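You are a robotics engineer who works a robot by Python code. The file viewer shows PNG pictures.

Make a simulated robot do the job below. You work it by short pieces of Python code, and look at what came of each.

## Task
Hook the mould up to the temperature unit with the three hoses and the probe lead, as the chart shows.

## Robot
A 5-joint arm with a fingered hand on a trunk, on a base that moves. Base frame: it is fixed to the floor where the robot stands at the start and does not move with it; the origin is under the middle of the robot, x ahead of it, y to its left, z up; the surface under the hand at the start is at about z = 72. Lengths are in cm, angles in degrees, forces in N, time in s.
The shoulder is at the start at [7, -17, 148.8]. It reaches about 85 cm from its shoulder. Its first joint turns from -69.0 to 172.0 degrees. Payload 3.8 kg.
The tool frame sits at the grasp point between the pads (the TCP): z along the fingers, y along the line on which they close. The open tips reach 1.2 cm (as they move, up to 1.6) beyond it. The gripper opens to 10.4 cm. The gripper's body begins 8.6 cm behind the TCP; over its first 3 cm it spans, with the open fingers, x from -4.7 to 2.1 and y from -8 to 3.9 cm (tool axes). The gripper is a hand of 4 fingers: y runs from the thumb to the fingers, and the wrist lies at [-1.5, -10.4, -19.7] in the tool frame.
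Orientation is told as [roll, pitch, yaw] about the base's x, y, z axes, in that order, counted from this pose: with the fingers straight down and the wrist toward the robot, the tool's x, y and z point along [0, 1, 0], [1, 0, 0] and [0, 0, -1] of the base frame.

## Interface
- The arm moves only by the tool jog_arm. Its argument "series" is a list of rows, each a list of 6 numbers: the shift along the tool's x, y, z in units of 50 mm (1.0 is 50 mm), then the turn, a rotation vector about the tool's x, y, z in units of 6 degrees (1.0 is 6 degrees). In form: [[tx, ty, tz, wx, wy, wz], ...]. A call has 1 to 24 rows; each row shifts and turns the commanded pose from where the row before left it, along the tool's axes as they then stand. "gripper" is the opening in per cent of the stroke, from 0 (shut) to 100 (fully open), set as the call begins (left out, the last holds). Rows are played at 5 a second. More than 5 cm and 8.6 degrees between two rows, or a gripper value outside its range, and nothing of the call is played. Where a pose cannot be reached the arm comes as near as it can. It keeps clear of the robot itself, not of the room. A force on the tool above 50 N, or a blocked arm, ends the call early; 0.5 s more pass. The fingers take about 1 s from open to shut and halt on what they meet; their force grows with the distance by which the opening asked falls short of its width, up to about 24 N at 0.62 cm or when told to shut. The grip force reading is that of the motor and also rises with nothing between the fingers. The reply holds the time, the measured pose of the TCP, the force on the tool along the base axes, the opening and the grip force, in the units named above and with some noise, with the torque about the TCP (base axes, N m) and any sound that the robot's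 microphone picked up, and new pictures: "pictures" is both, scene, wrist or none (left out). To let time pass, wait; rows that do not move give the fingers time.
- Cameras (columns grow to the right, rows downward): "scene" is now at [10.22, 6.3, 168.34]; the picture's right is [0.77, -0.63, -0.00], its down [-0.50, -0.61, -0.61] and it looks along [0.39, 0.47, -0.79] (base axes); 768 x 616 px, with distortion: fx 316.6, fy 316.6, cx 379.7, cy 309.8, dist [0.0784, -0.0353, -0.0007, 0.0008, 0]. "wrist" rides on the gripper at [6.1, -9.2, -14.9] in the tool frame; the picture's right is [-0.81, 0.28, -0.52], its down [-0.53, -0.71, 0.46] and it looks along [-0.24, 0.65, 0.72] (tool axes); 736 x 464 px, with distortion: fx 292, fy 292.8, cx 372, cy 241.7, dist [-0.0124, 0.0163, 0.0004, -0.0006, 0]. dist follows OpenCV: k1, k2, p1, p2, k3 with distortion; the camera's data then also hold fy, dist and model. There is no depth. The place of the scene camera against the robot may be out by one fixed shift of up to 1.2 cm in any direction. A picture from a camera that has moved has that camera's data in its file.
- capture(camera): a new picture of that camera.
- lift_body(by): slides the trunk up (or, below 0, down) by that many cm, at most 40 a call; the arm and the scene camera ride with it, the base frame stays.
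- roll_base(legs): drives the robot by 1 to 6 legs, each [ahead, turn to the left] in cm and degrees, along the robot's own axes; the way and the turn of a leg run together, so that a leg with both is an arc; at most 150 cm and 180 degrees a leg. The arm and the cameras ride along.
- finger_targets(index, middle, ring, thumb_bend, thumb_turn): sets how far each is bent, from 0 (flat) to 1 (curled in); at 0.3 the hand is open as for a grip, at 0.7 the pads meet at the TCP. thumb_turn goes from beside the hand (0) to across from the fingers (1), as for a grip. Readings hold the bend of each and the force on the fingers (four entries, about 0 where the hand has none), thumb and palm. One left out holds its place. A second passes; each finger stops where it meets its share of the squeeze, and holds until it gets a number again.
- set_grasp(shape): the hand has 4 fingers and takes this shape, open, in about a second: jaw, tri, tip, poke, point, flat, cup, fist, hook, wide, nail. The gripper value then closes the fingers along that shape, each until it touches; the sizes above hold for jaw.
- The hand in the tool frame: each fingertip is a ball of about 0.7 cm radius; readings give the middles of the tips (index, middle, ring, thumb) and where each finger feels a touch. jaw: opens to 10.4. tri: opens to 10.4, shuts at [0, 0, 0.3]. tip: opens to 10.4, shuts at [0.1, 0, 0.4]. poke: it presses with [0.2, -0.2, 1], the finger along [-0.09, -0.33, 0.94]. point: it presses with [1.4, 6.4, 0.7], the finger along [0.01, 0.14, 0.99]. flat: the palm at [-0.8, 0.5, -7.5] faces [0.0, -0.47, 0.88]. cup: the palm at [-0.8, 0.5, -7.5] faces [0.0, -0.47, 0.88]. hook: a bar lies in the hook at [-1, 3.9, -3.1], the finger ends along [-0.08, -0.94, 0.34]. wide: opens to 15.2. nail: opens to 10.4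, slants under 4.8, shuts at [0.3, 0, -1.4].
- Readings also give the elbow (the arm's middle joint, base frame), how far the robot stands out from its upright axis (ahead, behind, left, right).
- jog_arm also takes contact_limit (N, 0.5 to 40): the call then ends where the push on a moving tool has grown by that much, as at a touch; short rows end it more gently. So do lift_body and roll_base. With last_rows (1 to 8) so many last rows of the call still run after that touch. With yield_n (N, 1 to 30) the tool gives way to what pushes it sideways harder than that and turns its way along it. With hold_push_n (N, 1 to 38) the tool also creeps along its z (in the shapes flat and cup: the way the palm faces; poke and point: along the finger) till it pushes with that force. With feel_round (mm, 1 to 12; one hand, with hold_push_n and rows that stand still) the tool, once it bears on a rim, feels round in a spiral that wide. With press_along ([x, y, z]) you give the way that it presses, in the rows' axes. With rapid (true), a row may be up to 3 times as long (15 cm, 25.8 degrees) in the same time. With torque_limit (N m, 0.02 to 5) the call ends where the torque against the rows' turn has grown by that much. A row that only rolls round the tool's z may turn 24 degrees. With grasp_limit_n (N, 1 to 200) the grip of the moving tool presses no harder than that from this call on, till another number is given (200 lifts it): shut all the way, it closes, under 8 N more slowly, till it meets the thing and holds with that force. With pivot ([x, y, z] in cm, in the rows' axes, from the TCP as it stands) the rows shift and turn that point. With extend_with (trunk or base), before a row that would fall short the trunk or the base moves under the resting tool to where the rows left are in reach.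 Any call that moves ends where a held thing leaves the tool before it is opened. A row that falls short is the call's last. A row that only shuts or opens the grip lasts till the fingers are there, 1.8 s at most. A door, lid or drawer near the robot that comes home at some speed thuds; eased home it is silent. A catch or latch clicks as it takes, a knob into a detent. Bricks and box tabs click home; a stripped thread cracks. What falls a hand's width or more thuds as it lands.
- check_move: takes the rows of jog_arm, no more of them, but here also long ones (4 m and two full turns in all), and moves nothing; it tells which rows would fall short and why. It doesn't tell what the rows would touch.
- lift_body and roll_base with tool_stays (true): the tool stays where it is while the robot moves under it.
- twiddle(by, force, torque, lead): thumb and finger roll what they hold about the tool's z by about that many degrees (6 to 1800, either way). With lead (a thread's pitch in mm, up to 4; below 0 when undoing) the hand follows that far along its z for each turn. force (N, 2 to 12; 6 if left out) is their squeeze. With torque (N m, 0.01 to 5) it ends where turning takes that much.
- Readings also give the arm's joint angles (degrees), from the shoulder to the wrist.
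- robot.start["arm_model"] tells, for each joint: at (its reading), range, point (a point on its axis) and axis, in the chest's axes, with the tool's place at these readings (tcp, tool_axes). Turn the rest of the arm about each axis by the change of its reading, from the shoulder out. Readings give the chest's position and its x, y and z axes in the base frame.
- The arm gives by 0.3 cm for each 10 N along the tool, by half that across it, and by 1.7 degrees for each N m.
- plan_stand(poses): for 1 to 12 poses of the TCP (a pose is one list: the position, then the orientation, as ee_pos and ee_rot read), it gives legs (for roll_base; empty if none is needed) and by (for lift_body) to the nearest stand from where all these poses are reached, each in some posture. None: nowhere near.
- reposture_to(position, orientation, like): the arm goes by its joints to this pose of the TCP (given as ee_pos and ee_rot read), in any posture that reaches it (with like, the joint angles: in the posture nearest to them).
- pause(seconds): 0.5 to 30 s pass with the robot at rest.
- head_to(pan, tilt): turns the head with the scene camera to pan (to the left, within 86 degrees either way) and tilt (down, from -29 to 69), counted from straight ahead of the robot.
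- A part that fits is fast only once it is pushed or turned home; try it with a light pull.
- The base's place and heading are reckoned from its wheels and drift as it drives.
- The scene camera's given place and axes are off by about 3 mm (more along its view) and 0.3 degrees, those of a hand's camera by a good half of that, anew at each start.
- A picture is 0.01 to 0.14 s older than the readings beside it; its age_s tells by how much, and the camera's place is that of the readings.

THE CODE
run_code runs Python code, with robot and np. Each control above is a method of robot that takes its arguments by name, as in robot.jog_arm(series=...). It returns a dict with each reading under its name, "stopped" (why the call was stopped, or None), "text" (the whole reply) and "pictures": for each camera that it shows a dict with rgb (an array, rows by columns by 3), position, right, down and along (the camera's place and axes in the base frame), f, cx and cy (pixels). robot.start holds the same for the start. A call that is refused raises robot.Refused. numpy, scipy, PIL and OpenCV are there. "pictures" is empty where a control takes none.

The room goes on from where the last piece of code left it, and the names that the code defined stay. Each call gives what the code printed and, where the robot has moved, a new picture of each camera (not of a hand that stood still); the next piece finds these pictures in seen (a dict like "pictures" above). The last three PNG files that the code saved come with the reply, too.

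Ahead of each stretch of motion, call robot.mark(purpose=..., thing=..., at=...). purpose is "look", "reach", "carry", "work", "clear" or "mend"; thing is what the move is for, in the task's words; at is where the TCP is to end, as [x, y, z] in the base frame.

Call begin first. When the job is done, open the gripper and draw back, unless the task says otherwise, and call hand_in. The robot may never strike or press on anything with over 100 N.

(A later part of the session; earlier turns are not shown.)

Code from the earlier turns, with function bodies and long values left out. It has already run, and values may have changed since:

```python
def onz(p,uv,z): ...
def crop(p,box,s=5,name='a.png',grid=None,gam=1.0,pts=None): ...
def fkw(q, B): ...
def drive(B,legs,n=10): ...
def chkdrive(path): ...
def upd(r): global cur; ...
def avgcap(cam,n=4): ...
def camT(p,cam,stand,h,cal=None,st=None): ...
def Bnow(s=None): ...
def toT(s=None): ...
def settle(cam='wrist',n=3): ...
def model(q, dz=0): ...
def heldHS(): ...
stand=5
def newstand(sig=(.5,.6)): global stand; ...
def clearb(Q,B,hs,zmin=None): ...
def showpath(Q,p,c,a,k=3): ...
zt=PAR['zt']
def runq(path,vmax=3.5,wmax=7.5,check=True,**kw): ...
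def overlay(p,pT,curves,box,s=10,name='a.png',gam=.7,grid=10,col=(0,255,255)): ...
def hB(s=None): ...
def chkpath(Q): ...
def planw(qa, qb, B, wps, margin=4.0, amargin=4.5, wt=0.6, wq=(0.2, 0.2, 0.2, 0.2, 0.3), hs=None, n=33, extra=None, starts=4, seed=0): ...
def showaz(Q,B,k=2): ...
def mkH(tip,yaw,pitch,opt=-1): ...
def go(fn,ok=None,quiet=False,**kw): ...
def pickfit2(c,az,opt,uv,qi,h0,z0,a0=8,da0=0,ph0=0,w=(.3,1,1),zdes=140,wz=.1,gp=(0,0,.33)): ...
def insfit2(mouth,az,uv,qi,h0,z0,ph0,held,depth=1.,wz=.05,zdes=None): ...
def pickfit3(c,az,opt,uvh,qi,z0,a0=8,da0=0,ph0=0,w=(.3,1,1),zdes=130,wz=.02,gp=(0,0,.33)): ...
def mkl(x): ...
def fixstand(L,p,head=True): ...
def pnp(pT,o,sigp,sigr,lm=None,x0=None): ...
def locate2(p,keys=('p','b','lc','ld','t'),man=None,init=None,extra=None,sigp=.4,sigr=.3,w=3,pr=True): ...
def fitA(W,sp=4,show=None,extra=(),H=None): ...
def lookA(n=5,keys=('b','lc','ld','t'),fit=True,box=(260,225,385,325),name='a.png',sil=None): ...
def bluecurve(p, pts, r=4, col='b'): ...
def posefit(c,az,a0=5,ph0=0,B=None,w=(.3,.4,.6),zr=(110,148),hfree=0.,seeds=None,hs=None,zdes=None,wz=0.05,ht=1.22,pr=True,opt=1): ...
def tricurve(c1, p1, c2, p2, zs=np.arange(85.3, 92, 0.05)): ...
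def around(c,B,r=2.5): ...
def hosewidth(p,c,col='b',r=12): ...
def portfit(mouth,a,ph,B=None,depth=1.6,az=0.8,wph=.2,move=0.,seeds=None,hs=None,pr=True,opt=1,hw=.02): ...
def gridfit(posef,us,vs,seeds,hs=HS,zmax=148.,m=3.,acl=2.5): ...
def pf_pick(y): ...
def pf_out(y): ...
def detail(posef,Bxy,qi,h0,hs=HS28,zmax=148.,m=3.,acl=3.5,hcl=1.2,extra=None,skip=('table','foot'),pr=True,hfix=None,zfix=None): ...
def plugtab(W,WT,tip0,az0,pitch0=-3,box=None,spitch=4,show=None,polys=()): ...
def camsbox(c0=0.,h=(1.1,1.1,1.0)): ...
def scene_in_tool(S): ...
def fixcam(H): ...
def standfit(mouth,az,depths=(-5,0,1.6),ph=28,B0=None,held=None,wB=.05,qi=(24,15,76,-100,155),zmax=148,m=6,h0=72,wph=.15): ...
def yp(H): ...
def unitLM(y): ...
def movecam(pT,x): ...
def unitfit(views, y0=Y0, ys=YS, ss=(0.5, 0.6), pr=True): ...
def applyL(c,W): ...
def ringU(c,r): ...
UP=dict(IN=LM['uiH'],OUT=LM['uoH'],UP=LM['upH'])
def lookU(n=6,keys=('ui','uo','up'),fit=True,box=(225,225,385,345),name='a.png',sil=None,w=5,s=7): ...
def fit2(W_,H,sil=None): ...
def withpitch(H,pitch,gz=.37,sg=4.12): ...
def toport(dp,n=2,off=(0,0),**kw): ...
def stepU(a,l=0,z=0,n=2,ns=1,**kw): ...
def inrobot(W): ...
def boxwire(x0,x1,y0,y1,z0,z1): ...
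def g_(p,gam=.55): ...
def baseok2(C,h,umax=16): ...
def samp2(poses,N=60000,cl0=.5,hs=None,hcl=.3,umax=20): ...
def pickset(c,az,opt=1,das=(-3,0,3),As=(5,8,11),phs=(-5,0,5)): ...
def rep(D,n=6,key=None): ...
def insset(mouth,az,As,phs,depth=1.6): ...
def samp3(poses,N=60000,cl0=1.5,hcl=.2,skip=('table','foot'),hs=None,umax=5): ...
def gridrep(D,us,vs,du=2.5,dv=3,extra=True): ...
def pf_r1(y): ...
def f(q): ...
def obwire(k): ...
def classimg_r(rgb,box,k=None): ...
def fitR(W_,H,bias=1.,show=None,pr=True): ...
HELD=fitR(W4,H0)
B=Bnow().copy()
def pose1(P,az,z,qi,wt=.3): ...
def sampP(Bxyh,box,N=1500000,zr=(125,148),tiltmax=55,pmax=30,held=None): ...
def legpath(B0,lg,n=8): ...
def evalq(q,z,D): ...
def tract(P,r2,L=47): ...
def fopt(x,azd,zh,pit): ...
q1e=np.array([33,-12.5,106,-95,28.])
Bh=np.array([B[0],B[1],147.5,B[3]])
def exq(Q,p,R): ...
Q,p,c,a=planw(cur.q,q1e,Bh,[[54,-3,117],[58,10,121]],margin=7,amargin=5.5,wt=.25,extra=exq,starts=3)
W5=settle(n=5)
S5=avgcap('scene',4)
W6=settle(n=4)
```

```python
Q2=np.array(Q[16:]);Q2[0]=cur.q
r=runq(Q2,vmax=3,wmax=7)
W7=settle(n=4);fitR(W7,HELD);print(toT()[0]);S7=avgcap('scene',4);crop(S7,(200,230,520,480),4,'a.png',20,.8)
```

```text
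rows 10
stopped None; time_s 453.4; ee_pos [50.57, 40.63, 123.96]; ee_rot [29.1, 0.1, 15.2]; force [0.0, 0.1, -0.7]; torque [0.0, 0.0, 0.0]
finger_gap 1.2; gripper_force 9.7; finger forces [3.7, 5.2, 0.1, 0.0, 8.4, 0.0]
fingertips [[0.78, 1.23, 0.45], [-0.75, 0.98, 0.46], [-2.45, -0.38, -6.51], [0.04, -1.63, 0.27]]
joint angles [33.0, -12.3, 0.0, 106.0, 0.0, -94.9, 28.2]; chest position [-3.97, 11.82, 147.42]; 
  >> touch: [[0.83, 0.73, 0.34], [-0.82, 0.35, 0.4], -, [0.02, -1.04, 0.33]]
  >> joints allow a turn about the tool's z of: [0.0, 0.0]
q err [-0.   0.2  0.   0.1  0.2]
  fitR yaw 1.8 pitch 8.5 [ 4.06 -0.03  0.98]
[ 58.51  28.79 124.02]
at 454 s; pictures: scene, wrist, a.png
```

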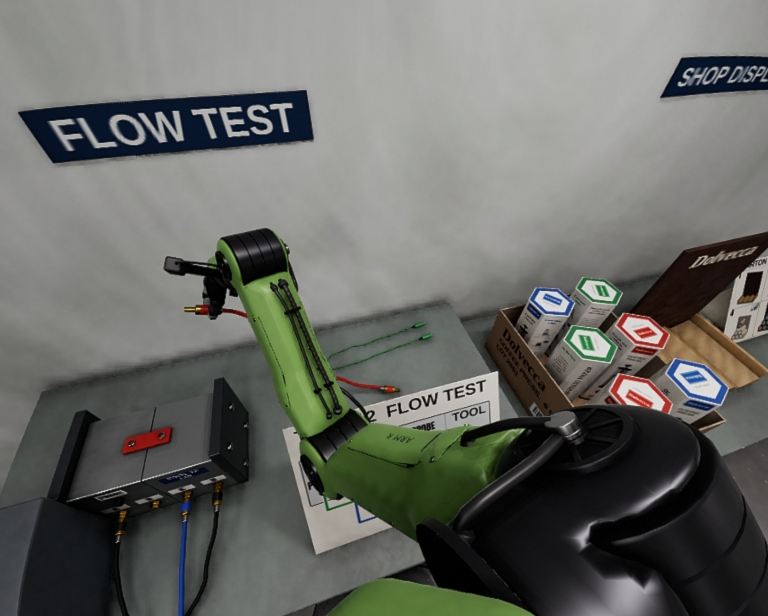

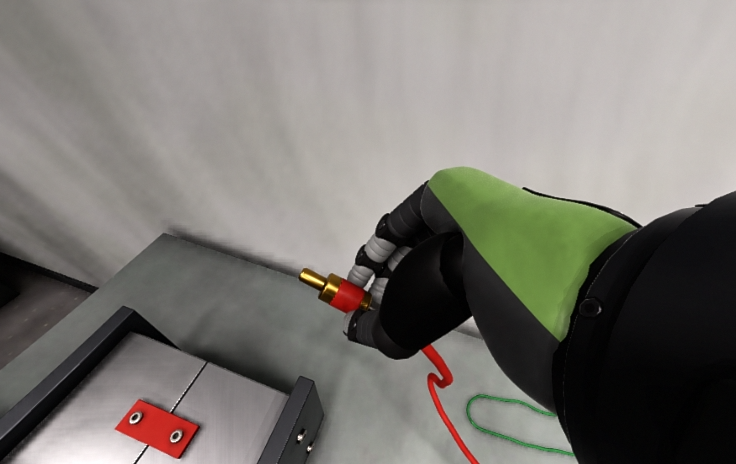

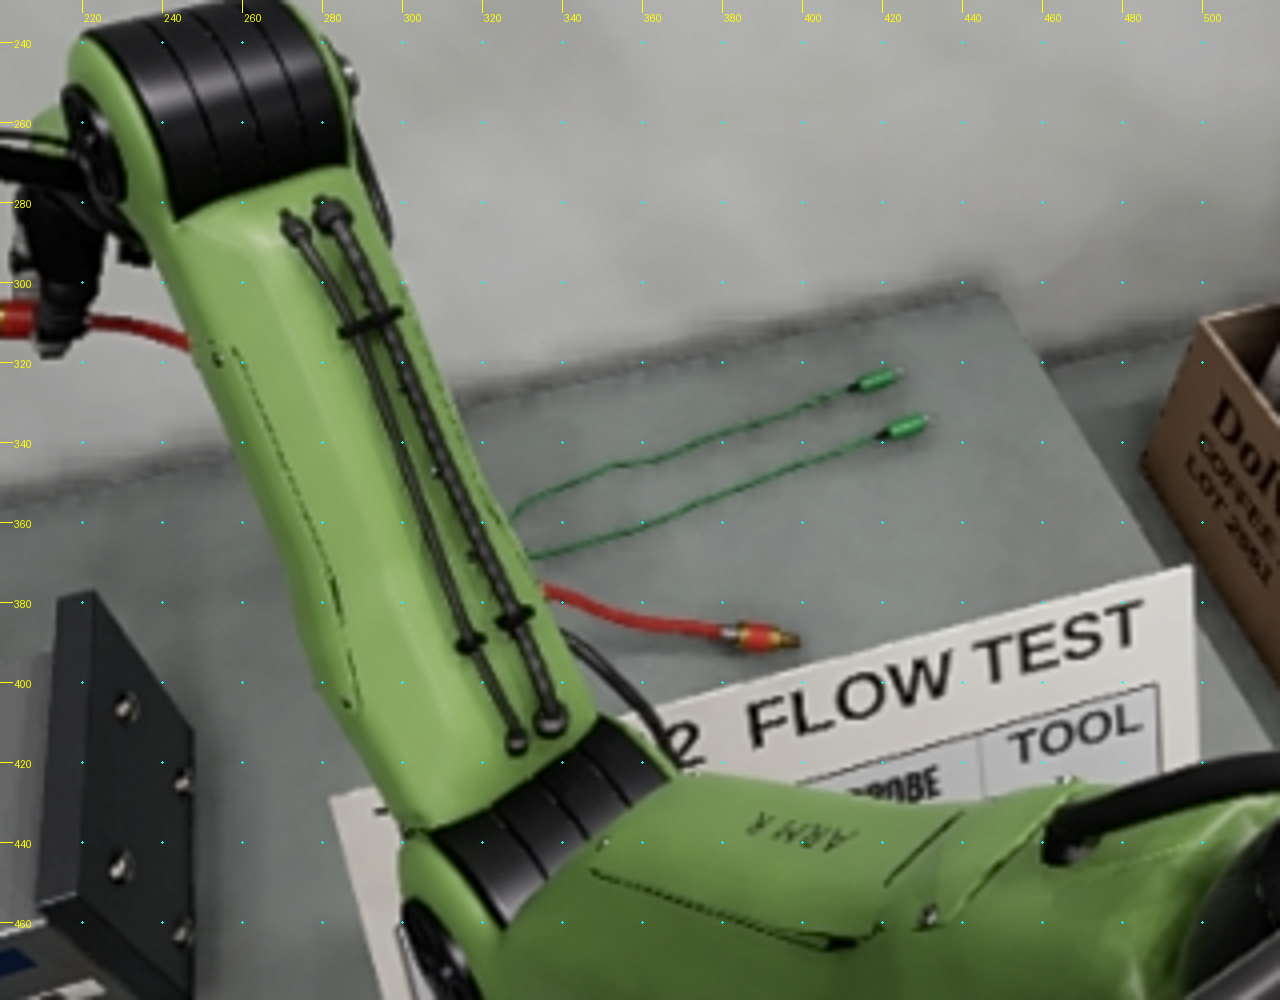

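```python
ST7=camT(S7,'scene',stand,hB());f2=onz(ST7,(381,387.5),zt+.8);tp2=onz(ST7,(399,389.5),zt+.9);print(f2,tp2,np.linalg.norm(f2-toT()[0]))
B=Bnow().copy();hs=heldHS()
for lg in ([[-43,39],[25,13]],[[0,12],[-42,18],[26,21]],[[-10,20],[-36,18],[30,13]]):
    D=legpath(B,lg,8);P,RR,c,a=evalq(cur.q,B[2],D);print(lg,D[-1].round(0),c.min().round(1),a.min().round(1),chkdrive(D));print('   ',P[::2,:2].round(0).tolist());print('   ',tract(P,f2,51)[::2].round(0).tolist())
```

```text
[53.57 -1.58 85.91] [51.46 -6.19 86.01] 48.98116584398075
[[-43, 39], [25, 13]] [-24.  10.  70.] 16.1 5.2 max u of body 14.5, nearest leg 48.4, min u -34.8
    [[58.0, 29.0], [45.0, 35.0], [31.0, 38.0], [16.0, 39.0], [1.0, 37.0], [2.0, 45.0], [2.0, 52.0], [1.0, 59.0], [1.0, 66.0]]
    [[54.0, -2.0], [53.0, 2.0], [49.0, 9.0], [42.0, 16.0], [32.0, 22.0], [29.0, 24.0], [25.0, 27.0], [22.0, 32.0], [18.0, 37.0]]
[[0, 12], [-42, 18], [26, 21]] [-20.   9.  69.] 17.5 5.2 max u of body 15.5, nearest leg 48.3, min u -33.9
    [[58.0, 29.0], [57.0, 32.0], [56.0, 35.0], [55.0, 38.0], [54.0, 41.0], [42.0, 40.0], [31.0, 37.0], [20.0, 34.0], [10.0, 30.0], [10.0, 39.0], [9.0, 48.0], [7.0, 57.0], [5.0, 65.0]]
    [[54.0, -2.0], [54.0, -2.0], [54.0, 1.0], [54.0, 4.0], [54.0, 7.0], [54.0, 8.0], [52.0, 10.0], [48.0, 14.0], [41.0, 17.0], [37.0, 19.0], [33.0, 24.0], [28.0, 30.0], [23.0, 37.0]]
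[[-10, 20], [-36, 18], [30, 13]] [-21.   9.  69.] 19.0 5.2 max u of body 14.5, nearest leg 48.4, min u -34.6
    [[58.0, 29.0], [54.0, 33.0], [50.0, 37.0], [45.0, 41.0], [40.0, 44.0], [31.0, 42.0], [21.0, 39.0], [12.0, 36.0], [3.0, 31.0], [4.0, 40.0], [4.0, 48.0], [5.0, 57.0], [4.0, 65.0]]
    [[54.0, -2.0], [54.0, -1.0], [53.0, 3.0], [53.0, 7.0], [51.0, 11.0], [50.0, 14.0], [47.0, 17.0], [42.0, 20.0], [35.0, 22.0], [33.0, 23.0], [30.0, 26.0], [26.0, 30.0], [22.0, 36.0]]
at 454 s; pictures: none, as the robot has not moved
```

```python
for lg in ([[-14,30],[-34,8],[31,13]],[[-12,30],[-34,2],[28,19]],[[-18,34],[-30,2],[30,15]],[[-8,26],[-38,6],[28,19]]):
    D=legpath(B,lg,8);P,RR,c,a=evalq(cur.q,B[2],D);print(lg,D[16].round(0),D[-1].round(0),c.min().round(1),a.min().round(1),chkdrive(D));print('   ',P[::2,:2].round(0).tolist());print('   ',tract(P,f2,50)[::2].round(0).tolist())
```

```text
[[-14, 30], [-34, 8], [31, 13]] [-34. -21.  56.] [-20.   6.  69.] 17.9 5.2 max u of body 14.5, nearest leg 48.4, min u -33.9
    [[58.0, 29.0], [52.0, 35.0], [46.0, 41.0], [39.0, 45.0], [31.0, 49.0], [24.0, 44.0], [17.0, 39.0], [10.0, 34.0], [3.0, 28.0], [5.0, 37.0], [5.0, 45.0], [6.0, 54.0], [6.0, 62.0]]
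    [[54.0, -2.0], [54.0, 3.0], [52.0, 9.0], [50.0, 15.0], [47.0, 21.0], [47.0, 21.0], [45.0, 23.0], [41.0, 24.0], [36.0, 25.0], [35.0, 25.0], [32.0, 27.0], [28.0, 30.0], [24.0, 36.0]]
[[-12, 30], [-34, 2], [28, 19]] [-34. -19.  50.] [-19.   5.  69.] 17.4 5.2 max u of body 14.5, nearest leg 48.3, min u -33.6
    [[58.0, 29.0], [53.0, 35.0], [47.0, 41.0], [40.0, 46.0], [32.0, 50.0], [26.0, 44.0], [20.0, 38.0], [14.0, 32.0], [8.0, 26.0], [9.0, 35.0], [9.0, 44.0], [8.0, 53.0], [6.0, 61.0]]
    [[54.0, -2.0], [54.0, 3.0], [53.0, 9.0], [51.0, 16.0], [48.0, 22.0], [48.0, 22.0], [48.0, 22.0], [45.0, 22.0], [41.0, 23.0], [39.0, 24.0], [36.0, 26.0], [31.0, 30.0], [26.0, 36.0]]
[[-18, 34], [-30, 2], [30, 15]] [-34. -21.  54.] [-20.   5.  69.] 17.6 5.2 max u of body 14.5, nearest leg 48.4, min u -34.0
    [[58.0, 29.0], [51.0, 36.0], [43.0, 42.0], [34.0, 46.0], [25.0, 49.0], [20.0, 44.0], [15.0, 38.0], [10.0, 32.0], [5.0, 27.0], [6.0, 35.0], [6.0, 44.0], [6.0, 53.0], [6.0, 61.0]]
    [[54.0, -2.0], [53.0, 3.0], [52.0, 10.0], [49.0, 17.0], [44.0, 24.0], [44.0, 24.0], [44.0, 24.0], [41.0, 25.0], [37.0, 25.0], [37.0, 25.0], [34.0, 27.0], [30.0, 30.0], [25.0, 36.0]]
[[-8, 26], [-38, 6], [28, 19]] [-34. -19.  50.] [-20.   5.  69.] 17.8 5.2 max u of body 14.5, nearest leg 48.1, min u -34.1
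    [[58.0, 29.0], [54.0, 35.0], [49.0, 40.0], [44.0, 45.0], [38.0, 49.0], [31.0, 44.0], [23.0, 38.0], [15.0, 32.0], [8.0, 26.0], [8.0, 35.0], [8.0, 44.0], [7.0, 53.0], [5.0, 61.0]]
    [[54.0, -2.0], [54.0, 2.0], [53.0, 8.0], [52.0, 14.0], [50.0, 19.0], [50.0, 19.0], [49.0, 19.0], [46.0, 21.0], [40.0, 22.0], [38.0, 23.0], [35.0, 25.0], [30.0, 30.0], [25.0, 36.0]]
at 454 s; pictures: none, as the robot has not moved
```

```python
for qa in ([33,-12.5,117,-93,32],[38,-12.5,112,-93,32],[43,-12.5,106,-95,32]):
    qa=np.array(qa);p_,R_=model(qa);d=R_@HELD['d'];print(qa,p_.round(1),'az %.0f pitch %.0f'%(np.degrees(np.arctan2(d[1],d[0])),np.degrees(np.arcsin(d[2]))))
    lg=[[-33,25],[-15,9],[31,15]]
    D=legpath(B,lg[:1],8);P,RR,c,a=evalq(qa,B[2],D);T1=tract(P,f2,50);print(D[-1].round(0),c.min().round(1),a.min().round(1));print('   ',P[::2,:2].round(0).tolist());print('   ',T1[::2].round(0).tolist())
    D2=drive(D[-1],lg[1:],8);P,RR,c,a=evalq(qa,B[2]-22,D2);T2=tract(P,T1[-1],50);print(D2[8].round(0),D2[-1].round(0),c.min().round(1),a.min().round(1),P[0,2].round(0));print('   ',P[::2,:2].round(0).tolist());print('   ',T2[::2].round(0).tolist())
```

```text
[ 33.  -12.5 117.  -93.   32. ] [ 58.5  27.7 131.2] az 91 pitch 28
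[-30.  -3.  43.] 20.0 5.3
    [[58.0, 28.0], [49.0, 31.0], [39.0, 34.0], [28.0, 35.0], [18.0, 35.0]]
    [[55.0, 7.0], [54.0, 11.0], [51.0, 16.0], [45.0, 22.0], [37.0, 26.0]]
[-40. -14.  52.] [-24.  12.  67.] 11.7 15.2 109.0
    [[18.0, 35.0], [14.0, 34.0], [10.0, 33.0], [5.0, 32.0], [1.0, 31.0], [3.0, 40.0], [4.0, 49.0], [4.0, 58.0], [4.0, 67.0]]
    [[37.0, 26.0], [37.0, 26.0], [37.0, 26.0], [37.0, 26.0], [37.0, 26.0], [37.0, 26.0], [37.0, 26.0], [36.0, 27.0], [32.0, 32.0]]
[ 38.  -12.5 112.  -93.   32. ] [ 60.3  28.9 133.1] az 92 pitch 28
[-30.  -3.  43.] 18.2 6.1
    [[60.0, 29.0], [50.0, 33.0], [40.0, 35.0], [30.0, 37.0], [19.0, 37.0]]
    [[57.0, 13.0], [56.0, 17.0], [51.0, 23.0], [44.0, 28.0], [35.0, 31.0]]
[-40. -14.  52.] [-24.  12.  67.] 12.5 15.2 111.0
    [[19.0, 37.0], [15.0, 36.0], [11.0, 35.0], [6.0, 34.0], [2.0, 33.0], [4.0, 42.0], [4.0, 51.0], [5.0, 60.0], [4.0, 69.0]]
    [[35.0, 31.0], [35.0, 31.0], [35.0, 31.0], [35.0, 31.0], [35.0, 31.0], [35.0, 31.0], [35.0, 31.0], [35.0, 31.0], [32.0, 35.0]]
[ 43.  -12.5 106.  -95.   32. ] [ 61.5  30.1 134. ] az 92 pitch 26
[-30.  -3.  43.] 16.7 6.9
    [[61.0, 30.0], [51.0, 34.0], [41.0, 37.0], [30.0, 38.0], [20.0, 38.0]]
    [[58.0, 17.0], [57.0, 21.0], [51.0, 27.0], [43.0, 32.0], [33.0, 35.0]]
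[-40. -14.  52.] [-24.  12.  67.] 12.9 15.2 112.0
    [[20.0, 38.0], [15.0, 38.0], [11.0, 37.0], [7.0, 36.0], [3.0, 35.0], [4.0, 44.0], [5.0, 53.0], [5.0, 62.0], [4.0, 71.0]]
    [[33.0, 35.0], [33.0, 35.0], [33.0, 35.0], [33.0, 35.0], [33.0, 35.0], [33.0, 35.0], [33.0, 35.0], [33.0, 35.0], [31.0, 37.0]]
at 454 s; pictures: none, as the robot has not moved
```

```python
qa=np.array([35,-12.5,114.5,-93,32.])
r=runq([cur.q,qa],vmax=2.5,wmax=6)
r=go('roll_base',legs=[[-33,25]],contact_limit=4);newstand()
print(Bnow(),toT()[0])
S8=avgcap('scene',4);W8=settle(n=4);fitR(W8,HELD)
```

```text
rows 5
stopped None; time_s 455.2; ee_pos [51.33, 40.23, 131.84]; ee_rot [36.8, -9.3, 10.3]; force [-0.3, 0.2, -0.2]; torque [0.01, 0.01, -0.04]
finger_gap 1.18; gripper_force 9.9; finger forces [3.8, 5.0, 0.0, 0.0, 8.5, 0.0]
fingertips [[0.92, 1.13, 0.38], [-0.75, 0.98, 0.46], [-2.45, -0.38, -6.51], [0.04, -1.63, 0.27]]
joint angles [35.2, -12.5, 0.0, 114.5, 0.0, -93.3, 32.2]; chest position [-3.97, 11.81, 147.42]; 
  >> touch: [[0.86, 0.73, 0.43], [-0.81, 0.4, 0.4], -, [0.05, -1.02, 0.44]]
  >> joints allow a turn about the tool's z of: [0.0, 0.0]
q err [ 0.2  0.   0.  -0.3  0.2]
[roll_base] stopped None; time_s 462.6; ee_pos [11.09, 38.55, 131.72]; ee_rot [36.7, -9.3, 34.8]; force [0.7, 0.2, -1.2]; torque [-0.01, 0.0, 0.01]
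finger_gap 1.27; gripper_force 10.0; finger forces [4.9, 4.2, 0.0, 0.0, 9.0, 0.0]
fingertips [[0.89, 1.25, 0.32], [-0.86, 0.91, 0.36], [-2.45, -0.38, -6.51], [0.04, -1.63, 0.27]]
joint angles [35.2, -12.5, 0.0, 114.5, 0.0, -93.3, 32.2]; chest position [-27.39, -10.25, 147.43]; 
  >> touch: [[0.85, 0.72, 0.39], [-0.86, 0.37, 0.42], -, [0.0, -1.09, 0.42]]
[-29.05  -3.11 147.43  42.28] [ 19.46  35.73 131.72]
  fitR yaw 1.0 pitch 6.1 [ 4.07 -0.09  0.81]
at 463 s; pictures: scene, wrist
```

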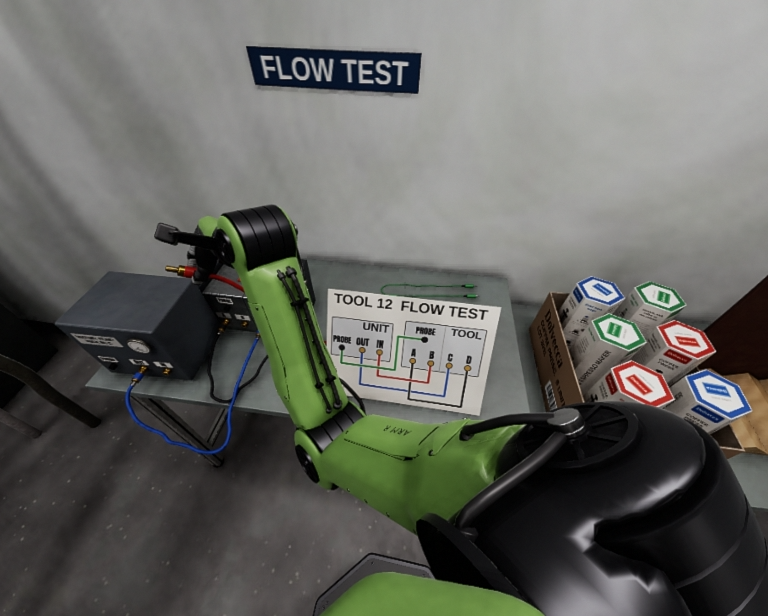

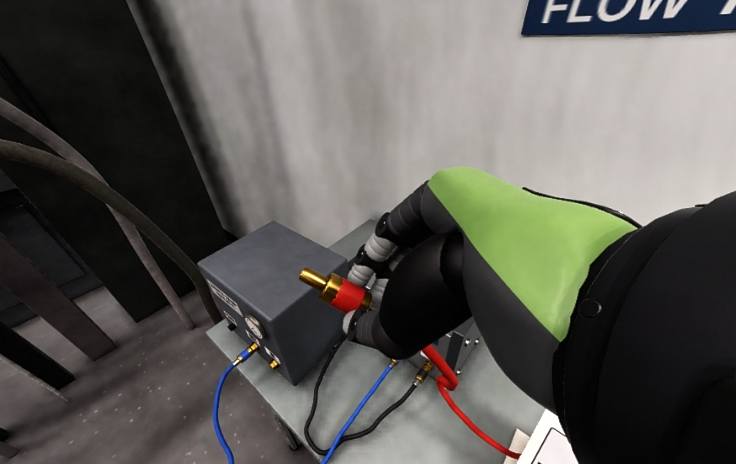

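```python
WT8=camT(W8,'wrist',stand,0);ST8=camT(S8,'scene',stand,hB())
for px in [(518,457),(500,448),(470,425),(445,400)]:
    print(px,[onz(WT8,px,z).round(0).tolist() for z in (86,90,95,100)])
overlay(W8,WT8,obwire('chart')+obwire('foot')+obwire('plateR'),(380,320,580,464),6,'a.png',.8,20)
overlay(S8,ST8,obwire('chart')+obwire('foot')+obwire('plateR'),(200,250,420,430),5,'b.png',.8,20)
```

```text
(518, 457) [[38.0, 20.0, 86.0], [36.0, 20.0, 90.0], [34.0, 21.0, 95.0], [32.0, 22.0, 100.0]]
(500, 448) [[37.0, 23.0, 86.0], [36.0, 23.0, 90.0], [33.0, 23.0, 95.0], [31.0, 24.0, 100.0]]
(470, 425) [[38.0, 28.0, 86.0], [36.0, 28.0, 90.0], [34.0, 28.0, 95.0], [31.0, 28.0, 100.0]]
(445, 400) [[39.0, 34.0, 86.0], [37.0, 33.0, 90.0], [35.0, 33.0, 95.0], [32.0, 32.0, 100.0]]
at 463 s; pictures: a.png, b.png
```

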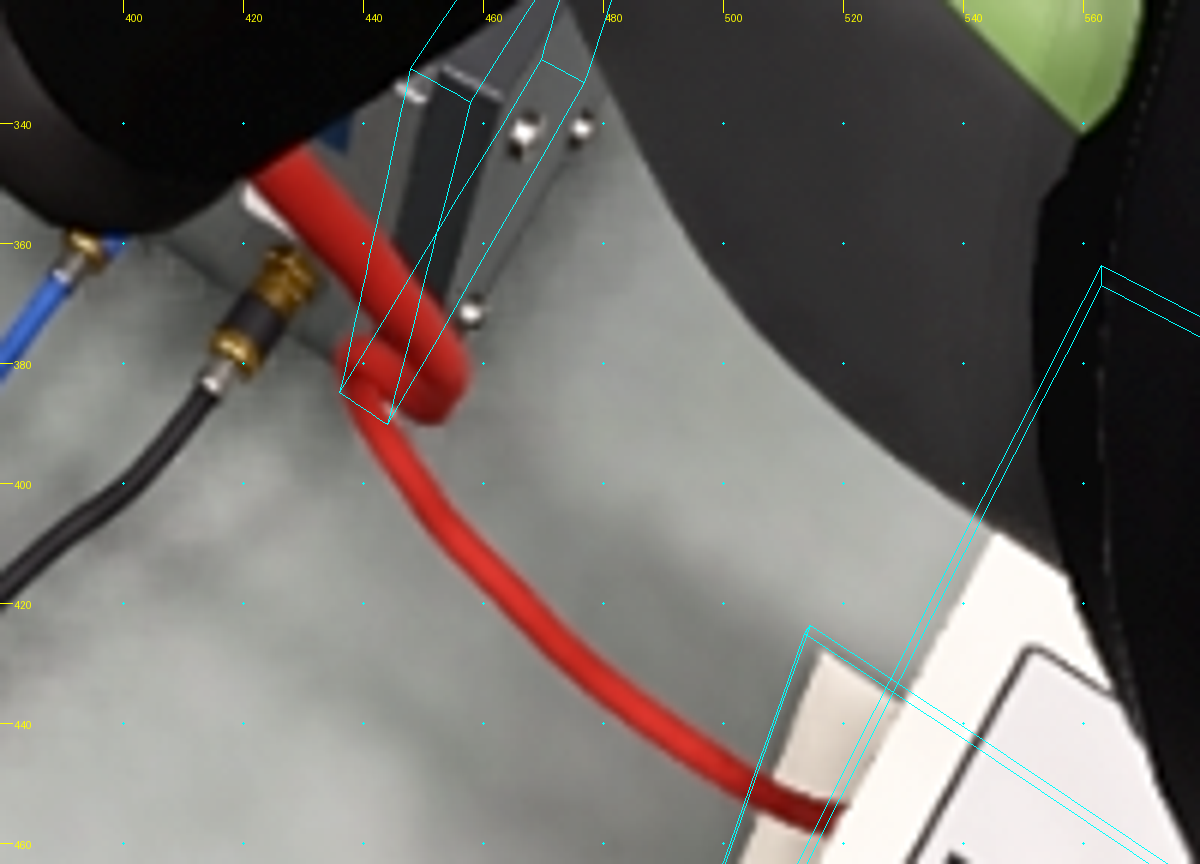

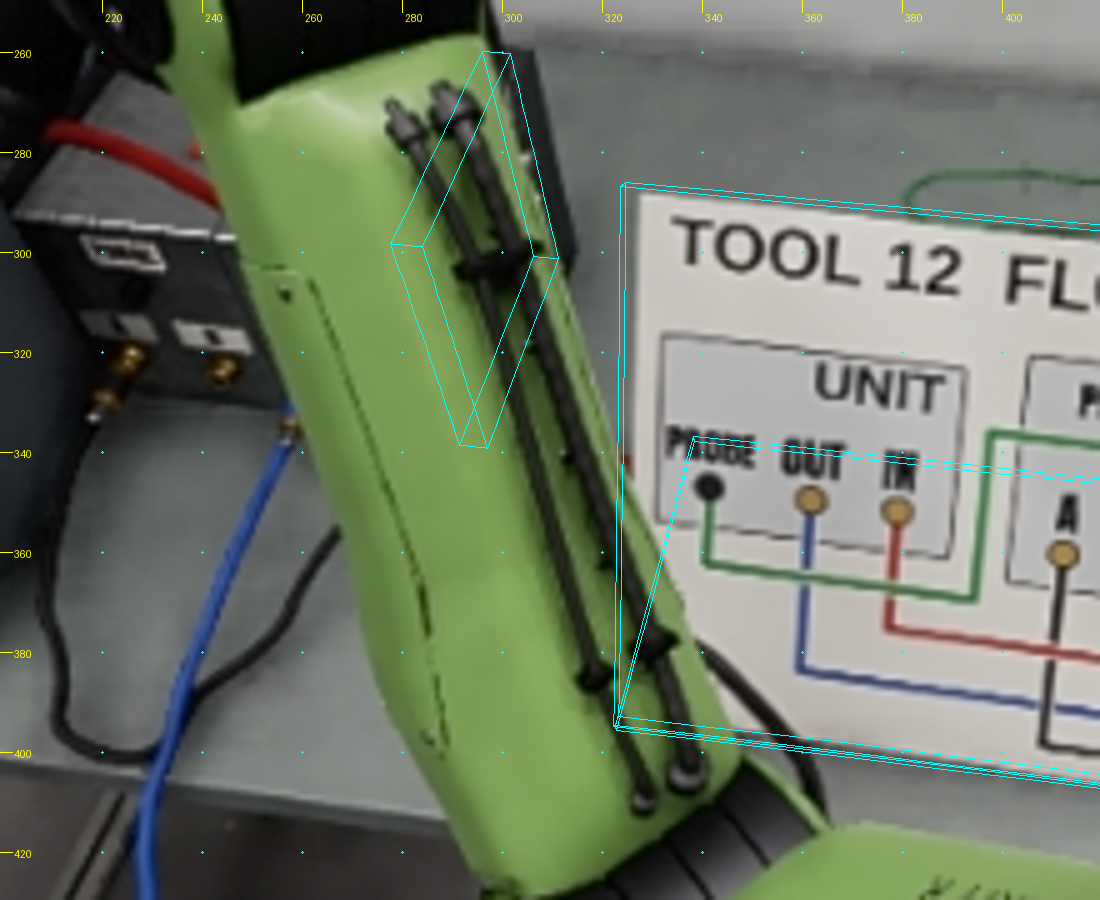

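```python
import io,contextlib
def sf(B0,ph=38,mouth=UP['IN'],az=1.58,depths=(-2.5,0,1.6),h0=68,m=4,qi=(24,5,76,-90,155),zmax=147.6):
    with contextlib.redirect_stdout(io.StringIO()) as f_: x=standfit(mouth,az,depths=depths,ph=ph,B0=np.array(B0),h0=h0,wB=2.,wph=.1,m=m,qi=qi,zmax=zmax)
    t=f_.getvalue().split('\n');return x,t[0]+' '+' | '.join(s.strip()[:62] for s in t[1:4:2])
for u in (-18,-22,-25,-28):
    for v in (10,16,22): print(sf((u,v))[1])
B=Bnow().copy()
for qa in ([50,-16,90,-95,32],[55,-19,80,-95,32],[62,-20,70,-95,32],[62,-22,75,-95,40],[45,-20,100,-95,32]):
    p_,R_=model(np.array(qa));d=R_@HELD['d'];print(qa,p_.round(1),'az %.0f pitch %.0f'%(np.degrees(np.arctan2(d[1],d[0])),np.degrees(np.arcsin(d[2]))),chkpath(np.array([cur.q,qa])))
```

```text
B [-18.3  10.1 147.6  69. ] cost 7.04 -2.5 [ 15.  -6.  63. -46. 164.] phi 70 arm 11.2 {} | 1.6 [ 22.  -2.  58. -55. 164.] phi 61 arm 6.4 {'unit': 2.1, 'n
B [-18.2  16.1 147.6  69.6] cost 4.50 -2.5 [  6.  -4.  78. -56. 164.] phi 65 arm 10.4 {} | 1.6 [ 13.  -0.  73. -67. 164.] phi 56 arm 5.5 {'unit': 2.1, 'n
B [-18.2  22.1 133.8  70. ] cost 2.25 -2.5 [ -0.  -2. 115. -90. 164.] phi 61 arm 9.7 {} | 1.6 [  10.    3.  108. -105.  163.] phi 48 arm 4.7 {'unit': 0.
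B [-22.3  10.1 127.3  70.9] cost 2.94 -2.5 [ 25.  -1.  96. -97. 165.] phi 60 arm 9.5 {} | 1.6 [  34.    3.   85. -105.  163.] phi 49 arm 4.7 {'unit': 1.
B [-22.1  16.1 133.   70.6] cost 1.09 -2.5 [ 15.   1. 100. -97. 164.] phi 54 arm 8.8 {} | 1.6 [  24.    4.   90. -105.  162.] phi 44 arm 4.5 {'unit': 0.
B [-22.1  22.  137.5  70.1] cost 0.24 -2.5 [  8.   2. 103. -97. 164.] phi 49 arm 8.4 {} | 1.6 [  16.    6.   94. -105.  162.] phi 39 arm 4.5 {'unit': 0.
B [-25.1  10.  129.5  72.4] cost 0.65 -2.5 [  31.    3.   85. -103.  165.] phi 49 arm 8.4 {} | 1.6 [  38.    6.   73. -105.  162.] phi 41 arm 4.5 {'unit': 0.
B [-25.   16.  134.6  71.1] cost 0.09 -2.5 [  21.    4.   91. -101.  163.] phi 46 arm 8.2 {} | 1.6 [  29.    7.   80. -105.  161.] phi 38 arm 4.6 {'unit': 0.
B [-25.   22.  147.6  69.9] cost 0.03 -2.5 [ 11.   4.  79. -82. 163.] phi 44 arm 8.2 {} | 1.6 [ 19.   7.  69. -86. 160.] phi 36 arm 4.6 {'unit': 0.8, 'g
B [-28.   10.  129.9  72.8] cost 0.02 -2.5 [  36.    6.   76. -105.  163.] phi 42 arm 8.2 {} | 1.6 [  43.    9.   63. -104.  160.] phi 37 arm 4.6 {'unit': 0.
B [-28.   16.  147.6  71. ] cost 0.02 -2.5 [ 25.   5.  59. -77. 162.] phi 42 arm 8.2 {} | 1.6 [ 33.   8.  45. -76. 160.] phi 37 arm 4.6 {'unit': 0.7, 'g
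B [-28.   22.  147.6  67. ] cost 0.02 -2.5 [ 16.   4.  73. -81. 159.] phi 43 arm 8.2 {} | 1.6 [ 24.   7.  62. -83. 157.] phi 37 arm 4.6 {'unit': 0.7, 'g
[50, -16, 90, -95, 32] [ 19.3  43.8 132.5] az 118 pitch 23 every row is in reach
[55, -19, 80, -95, 32] [ 16.9  47.1 132.5] az 121 pitch 22 every row is in reach
[62, -20, 70, -95, 32] [ 16.2  49.3 134.2] az 123 pitch 19 every row is in reach
[62, -22, 75, -95, 40] [ 14.6  50.4 138. ] az 118 pitch 27 would fall short: row 21, 22, 23, 24 (row 21: the arm would meet the robot's body; short by 0.4 cm and 0.0 degrees; no clear posture reaches the last pose from here; with extend_with the robot looks for a place from which the rows are in reach)
[45, -20, 100, -95, 32] [ 15.7  43.5 134.2] az 121 pitch 29 would fall short: row 13, 15, 16, 17, 18, 19, 20, 21, 22, 23, 24 (row 13: the arm would meet the robot's body; short by 0.4 cm and 0.0 degrees; no clear posture reaches the last pose from here; it does with the tool turned by [-14.0, -1.0, 6.0] degrees about the base axes; with extend_with the robot
at 463 s; pictures: scene, wrist
```

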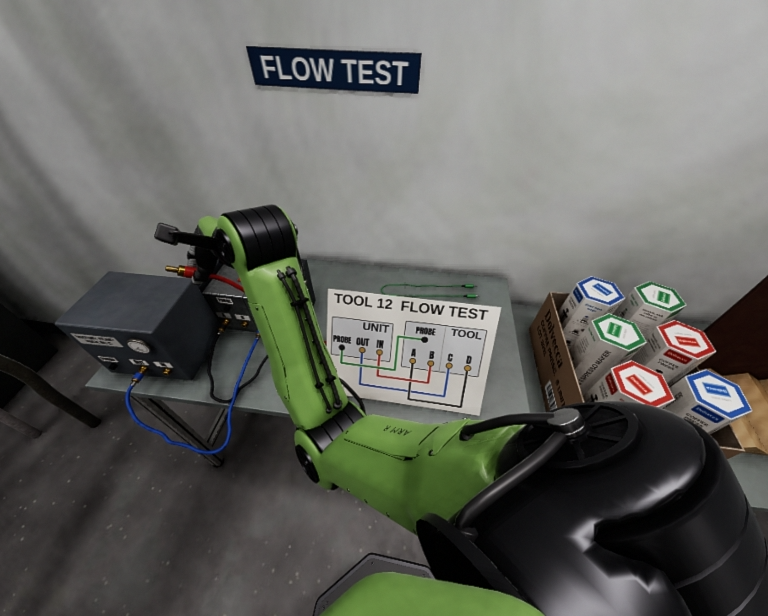

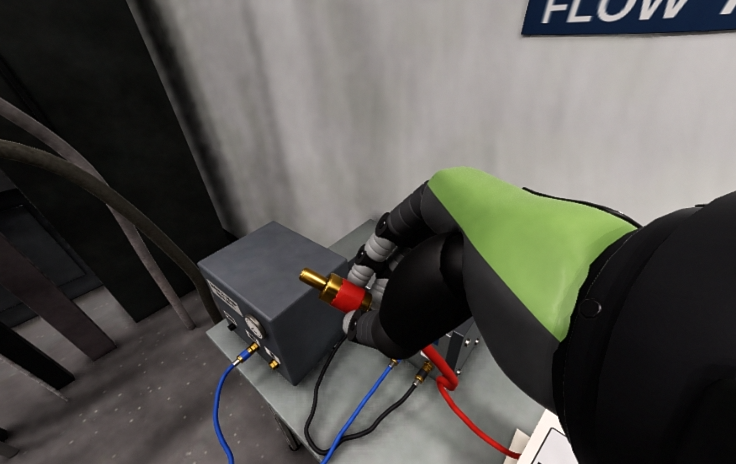

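```python
r=go('roll_base',legs=[[4,13]],contact_limit=3);newstand()
print(Bnow(),toT()[0])
S8=avgcap('scene',4);W8=settle(n=4);fitR(W8,HELD)
WT8=camT(W8,'wrist',stand,0);ST8=camT(S8,'scene',stand,hB())
overlay(S8,ST8,obwire('chart')+obwire('foot')+obwire('plateR'),(220,250,460,450),5,'b.png',.8,20)
```

```text
[roll_base] stopped None; time_s 465.0; ee_pos [0.9, 49.49, 131.75]; ee_rot [36.6, -9.2, 47.9]; force [0.0, -0.6, -0.4]; torque [0.01, 0.02, -0.01]
finger_gap 1.27; gripper_force 10.4; finger forces [4.9, 4.3, 0.0, 0.0, 9.0, 0.1]
fingertips [[0.89, 1.25, 0.32], [-0.86, 0.91, 0.36], [-2.45, -0.38, -6.51], [0.04, -1.63, 0.27]]
joint angles [35.2, -12.6, 0.0, 114.5, 0.0, -93.3, 32.2]; chest position [-25.35, -6.71, 147.42]; 
  >> touch: [[0.83, 0.69, 0.29], [-0.95, 0.34, 0.36], -, [0.03, -1.13, 0.38]]
[-26.26  -0.13 147.42  55.35] [ 12.01  48.69 131.75]
  fitR yaw 0.5 pitch 5.2 [ 4.1  -0.13  0.74]
at 465 s; pictures: scene, wrist, b.png
```

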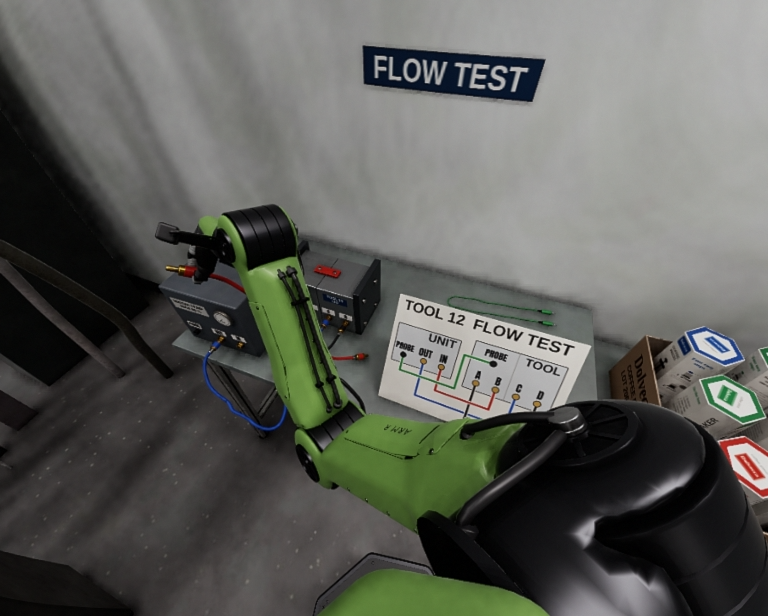

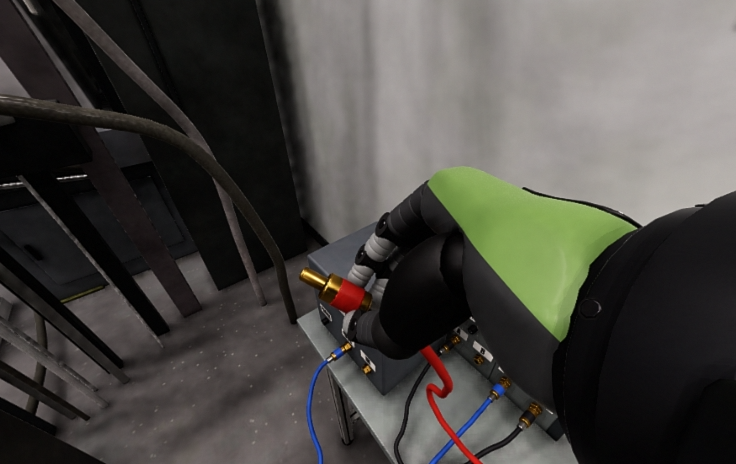

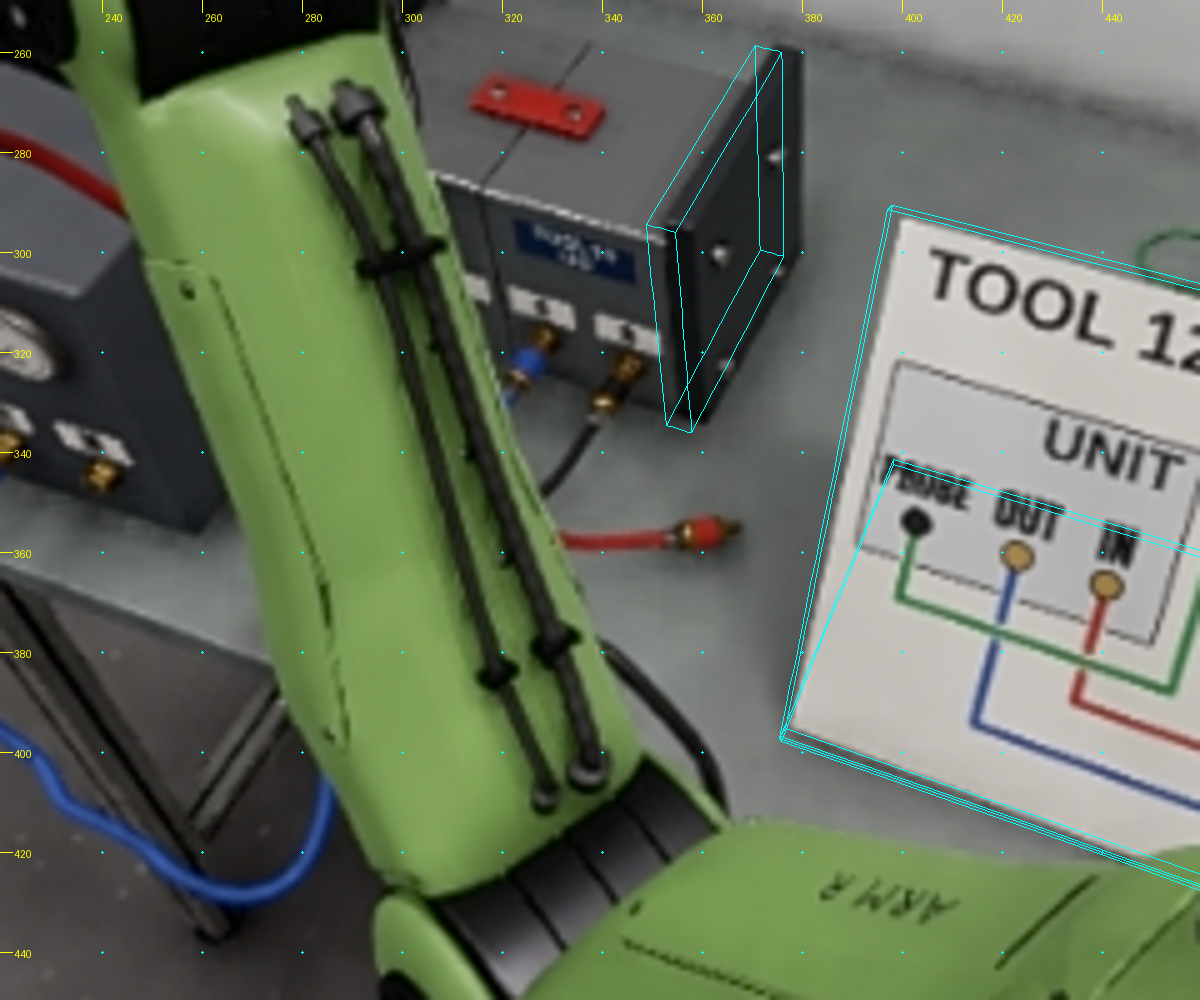

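```python
for px in [(367.5,355),(353,357),(332,357.5)]: print(px,[onz(ST8,px,z).round(1).tolist() for z in (85.7,88,91,95,100)])
print([onz(WT8,(478,463),z).round(1).tolist() for z in (86,90,95,100,105)])
crop(S8,(325,335,385,385),14,'a.png',10,.8)
```

```text
(367.5, 355) [[34.9, 29.2, 85.7], [33.5, 28.5, 88.0], [31.6, 27.7, 91.0], [29.2, 26.6, 95.0], [26.1, 25.3, 100.0]]
(353, 357) [[32.7, 33.0, 85.7], [31.3, 32.3, 88.0], [29.6, 31.3, 91.0], [27.2, 30.0, 95.0], [24.3, 28.4, 100.0]]
(332, 357.5) [[30.3, 38.9, 85.7], [29.0, 38.0, 88.0], [27.4, 36.8, 91.0], [25.1, 35.3, 95.0], [22.3, 33.3, 100.0]]
[[27.9, 40.7, 86.0], [26.4, 40.6, 90.0], [24.5, 40.4, 95.0], [22.7, 40.2, 100.0], [20.8, 40.0, 105.0]]
at 465 s; pictures: a.png
```

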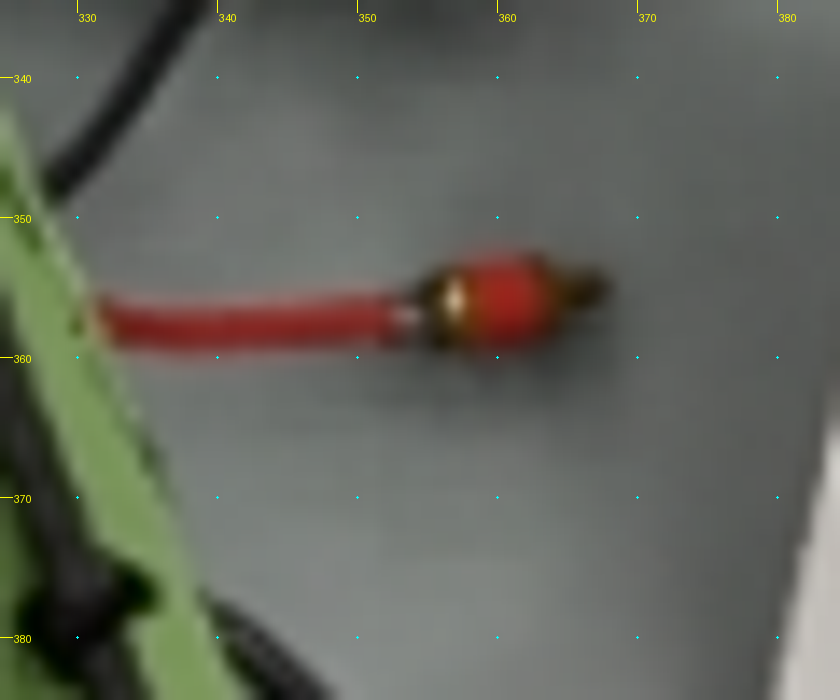

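```python
r=go('roll_base',legs=[[-6.5,4]],contact_limit=3);newstand()
print(Bnow(),toT()[0])
S8=avgcap('scene',4);W8=settle(n=4);fitR(W8,HELD)
WT8=camT(W8,'wrist',stand,0);ST8=camT(S8,'scene',stand,hB())
overlay(S8,ST8,obwire('chart')+obwire('foot')+obwire('plateR'),(260,270,440,420),6,'b.png',.8,20)
for B0 in ((-23,16),(-22,20),(-24,14)): print(sf(B0,ph=30)[1])
```

```text
[roll_base] stopped None; time_s 467.3; ee_pos [-5.35, 45.16, 131.68]; ee_rot [36.8, -9.2, 52.1]; force [0.8, 0.3, -1.0]; torque [-0.01, 0.01, -0.04]
finger_gap 1.27; gripper_force 9.8; finger forces [4.8, 4.3, 0.0, 0.0, 8.8, 0.0]
fingertips [[0.89, 1.25, 0.32], [-0.86, 0.91, 0.36], [-2.45, -0.38, -6.51], [0.04, -1.63, 0.27]]
joint angles [35.2, -12.5, 0.0, 114.5, 0.0, -93.3, 32.2]; chest position [-27.66, -12.85, 147.42]; 
  >> touch: [[0.91, 0.71, 0.37], [-0.92, 0.31, 0.42], -, [0.0, -1.11, 0.44]]
[-29.9   -5.58 147.42  59.54] [  4.94  45.88 131.68]
  fitR yaw -0.3 pitch 4.1 [ 4.12 -0.18  0.66]
B [-23.2  16.1 135.2  72.4] cost 1.98 -2.5 [  18.    3.   94. -100.  165.] phi 48 arm 8.3 {} | 1.6 [  26.    7.   83. -105.  163.] phi 39 arm 4.5 {'unit': 0.
B [-22.2  20.1 137.2  71.5] cost 1.73 -2.5 [ 11.   3. 100. -98. 165.] phi 48 arm 8.4 {} | 1.6 [  19.    6.   90. -105.  162.] phi 38 arm 4.5 {'unit': 0.
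B [-24.2  14.1 134.3  73.3] cost 1.65 -2.5 [  23.    4.   88. -102.  165.] phi 45 arm 8.2 {} | 1.6 [  31.    8.   77. -105.  162.] phi 37 arm 4.6 {'unit': 0.
at 468 s; pictures: scene, wrist, b.png
```

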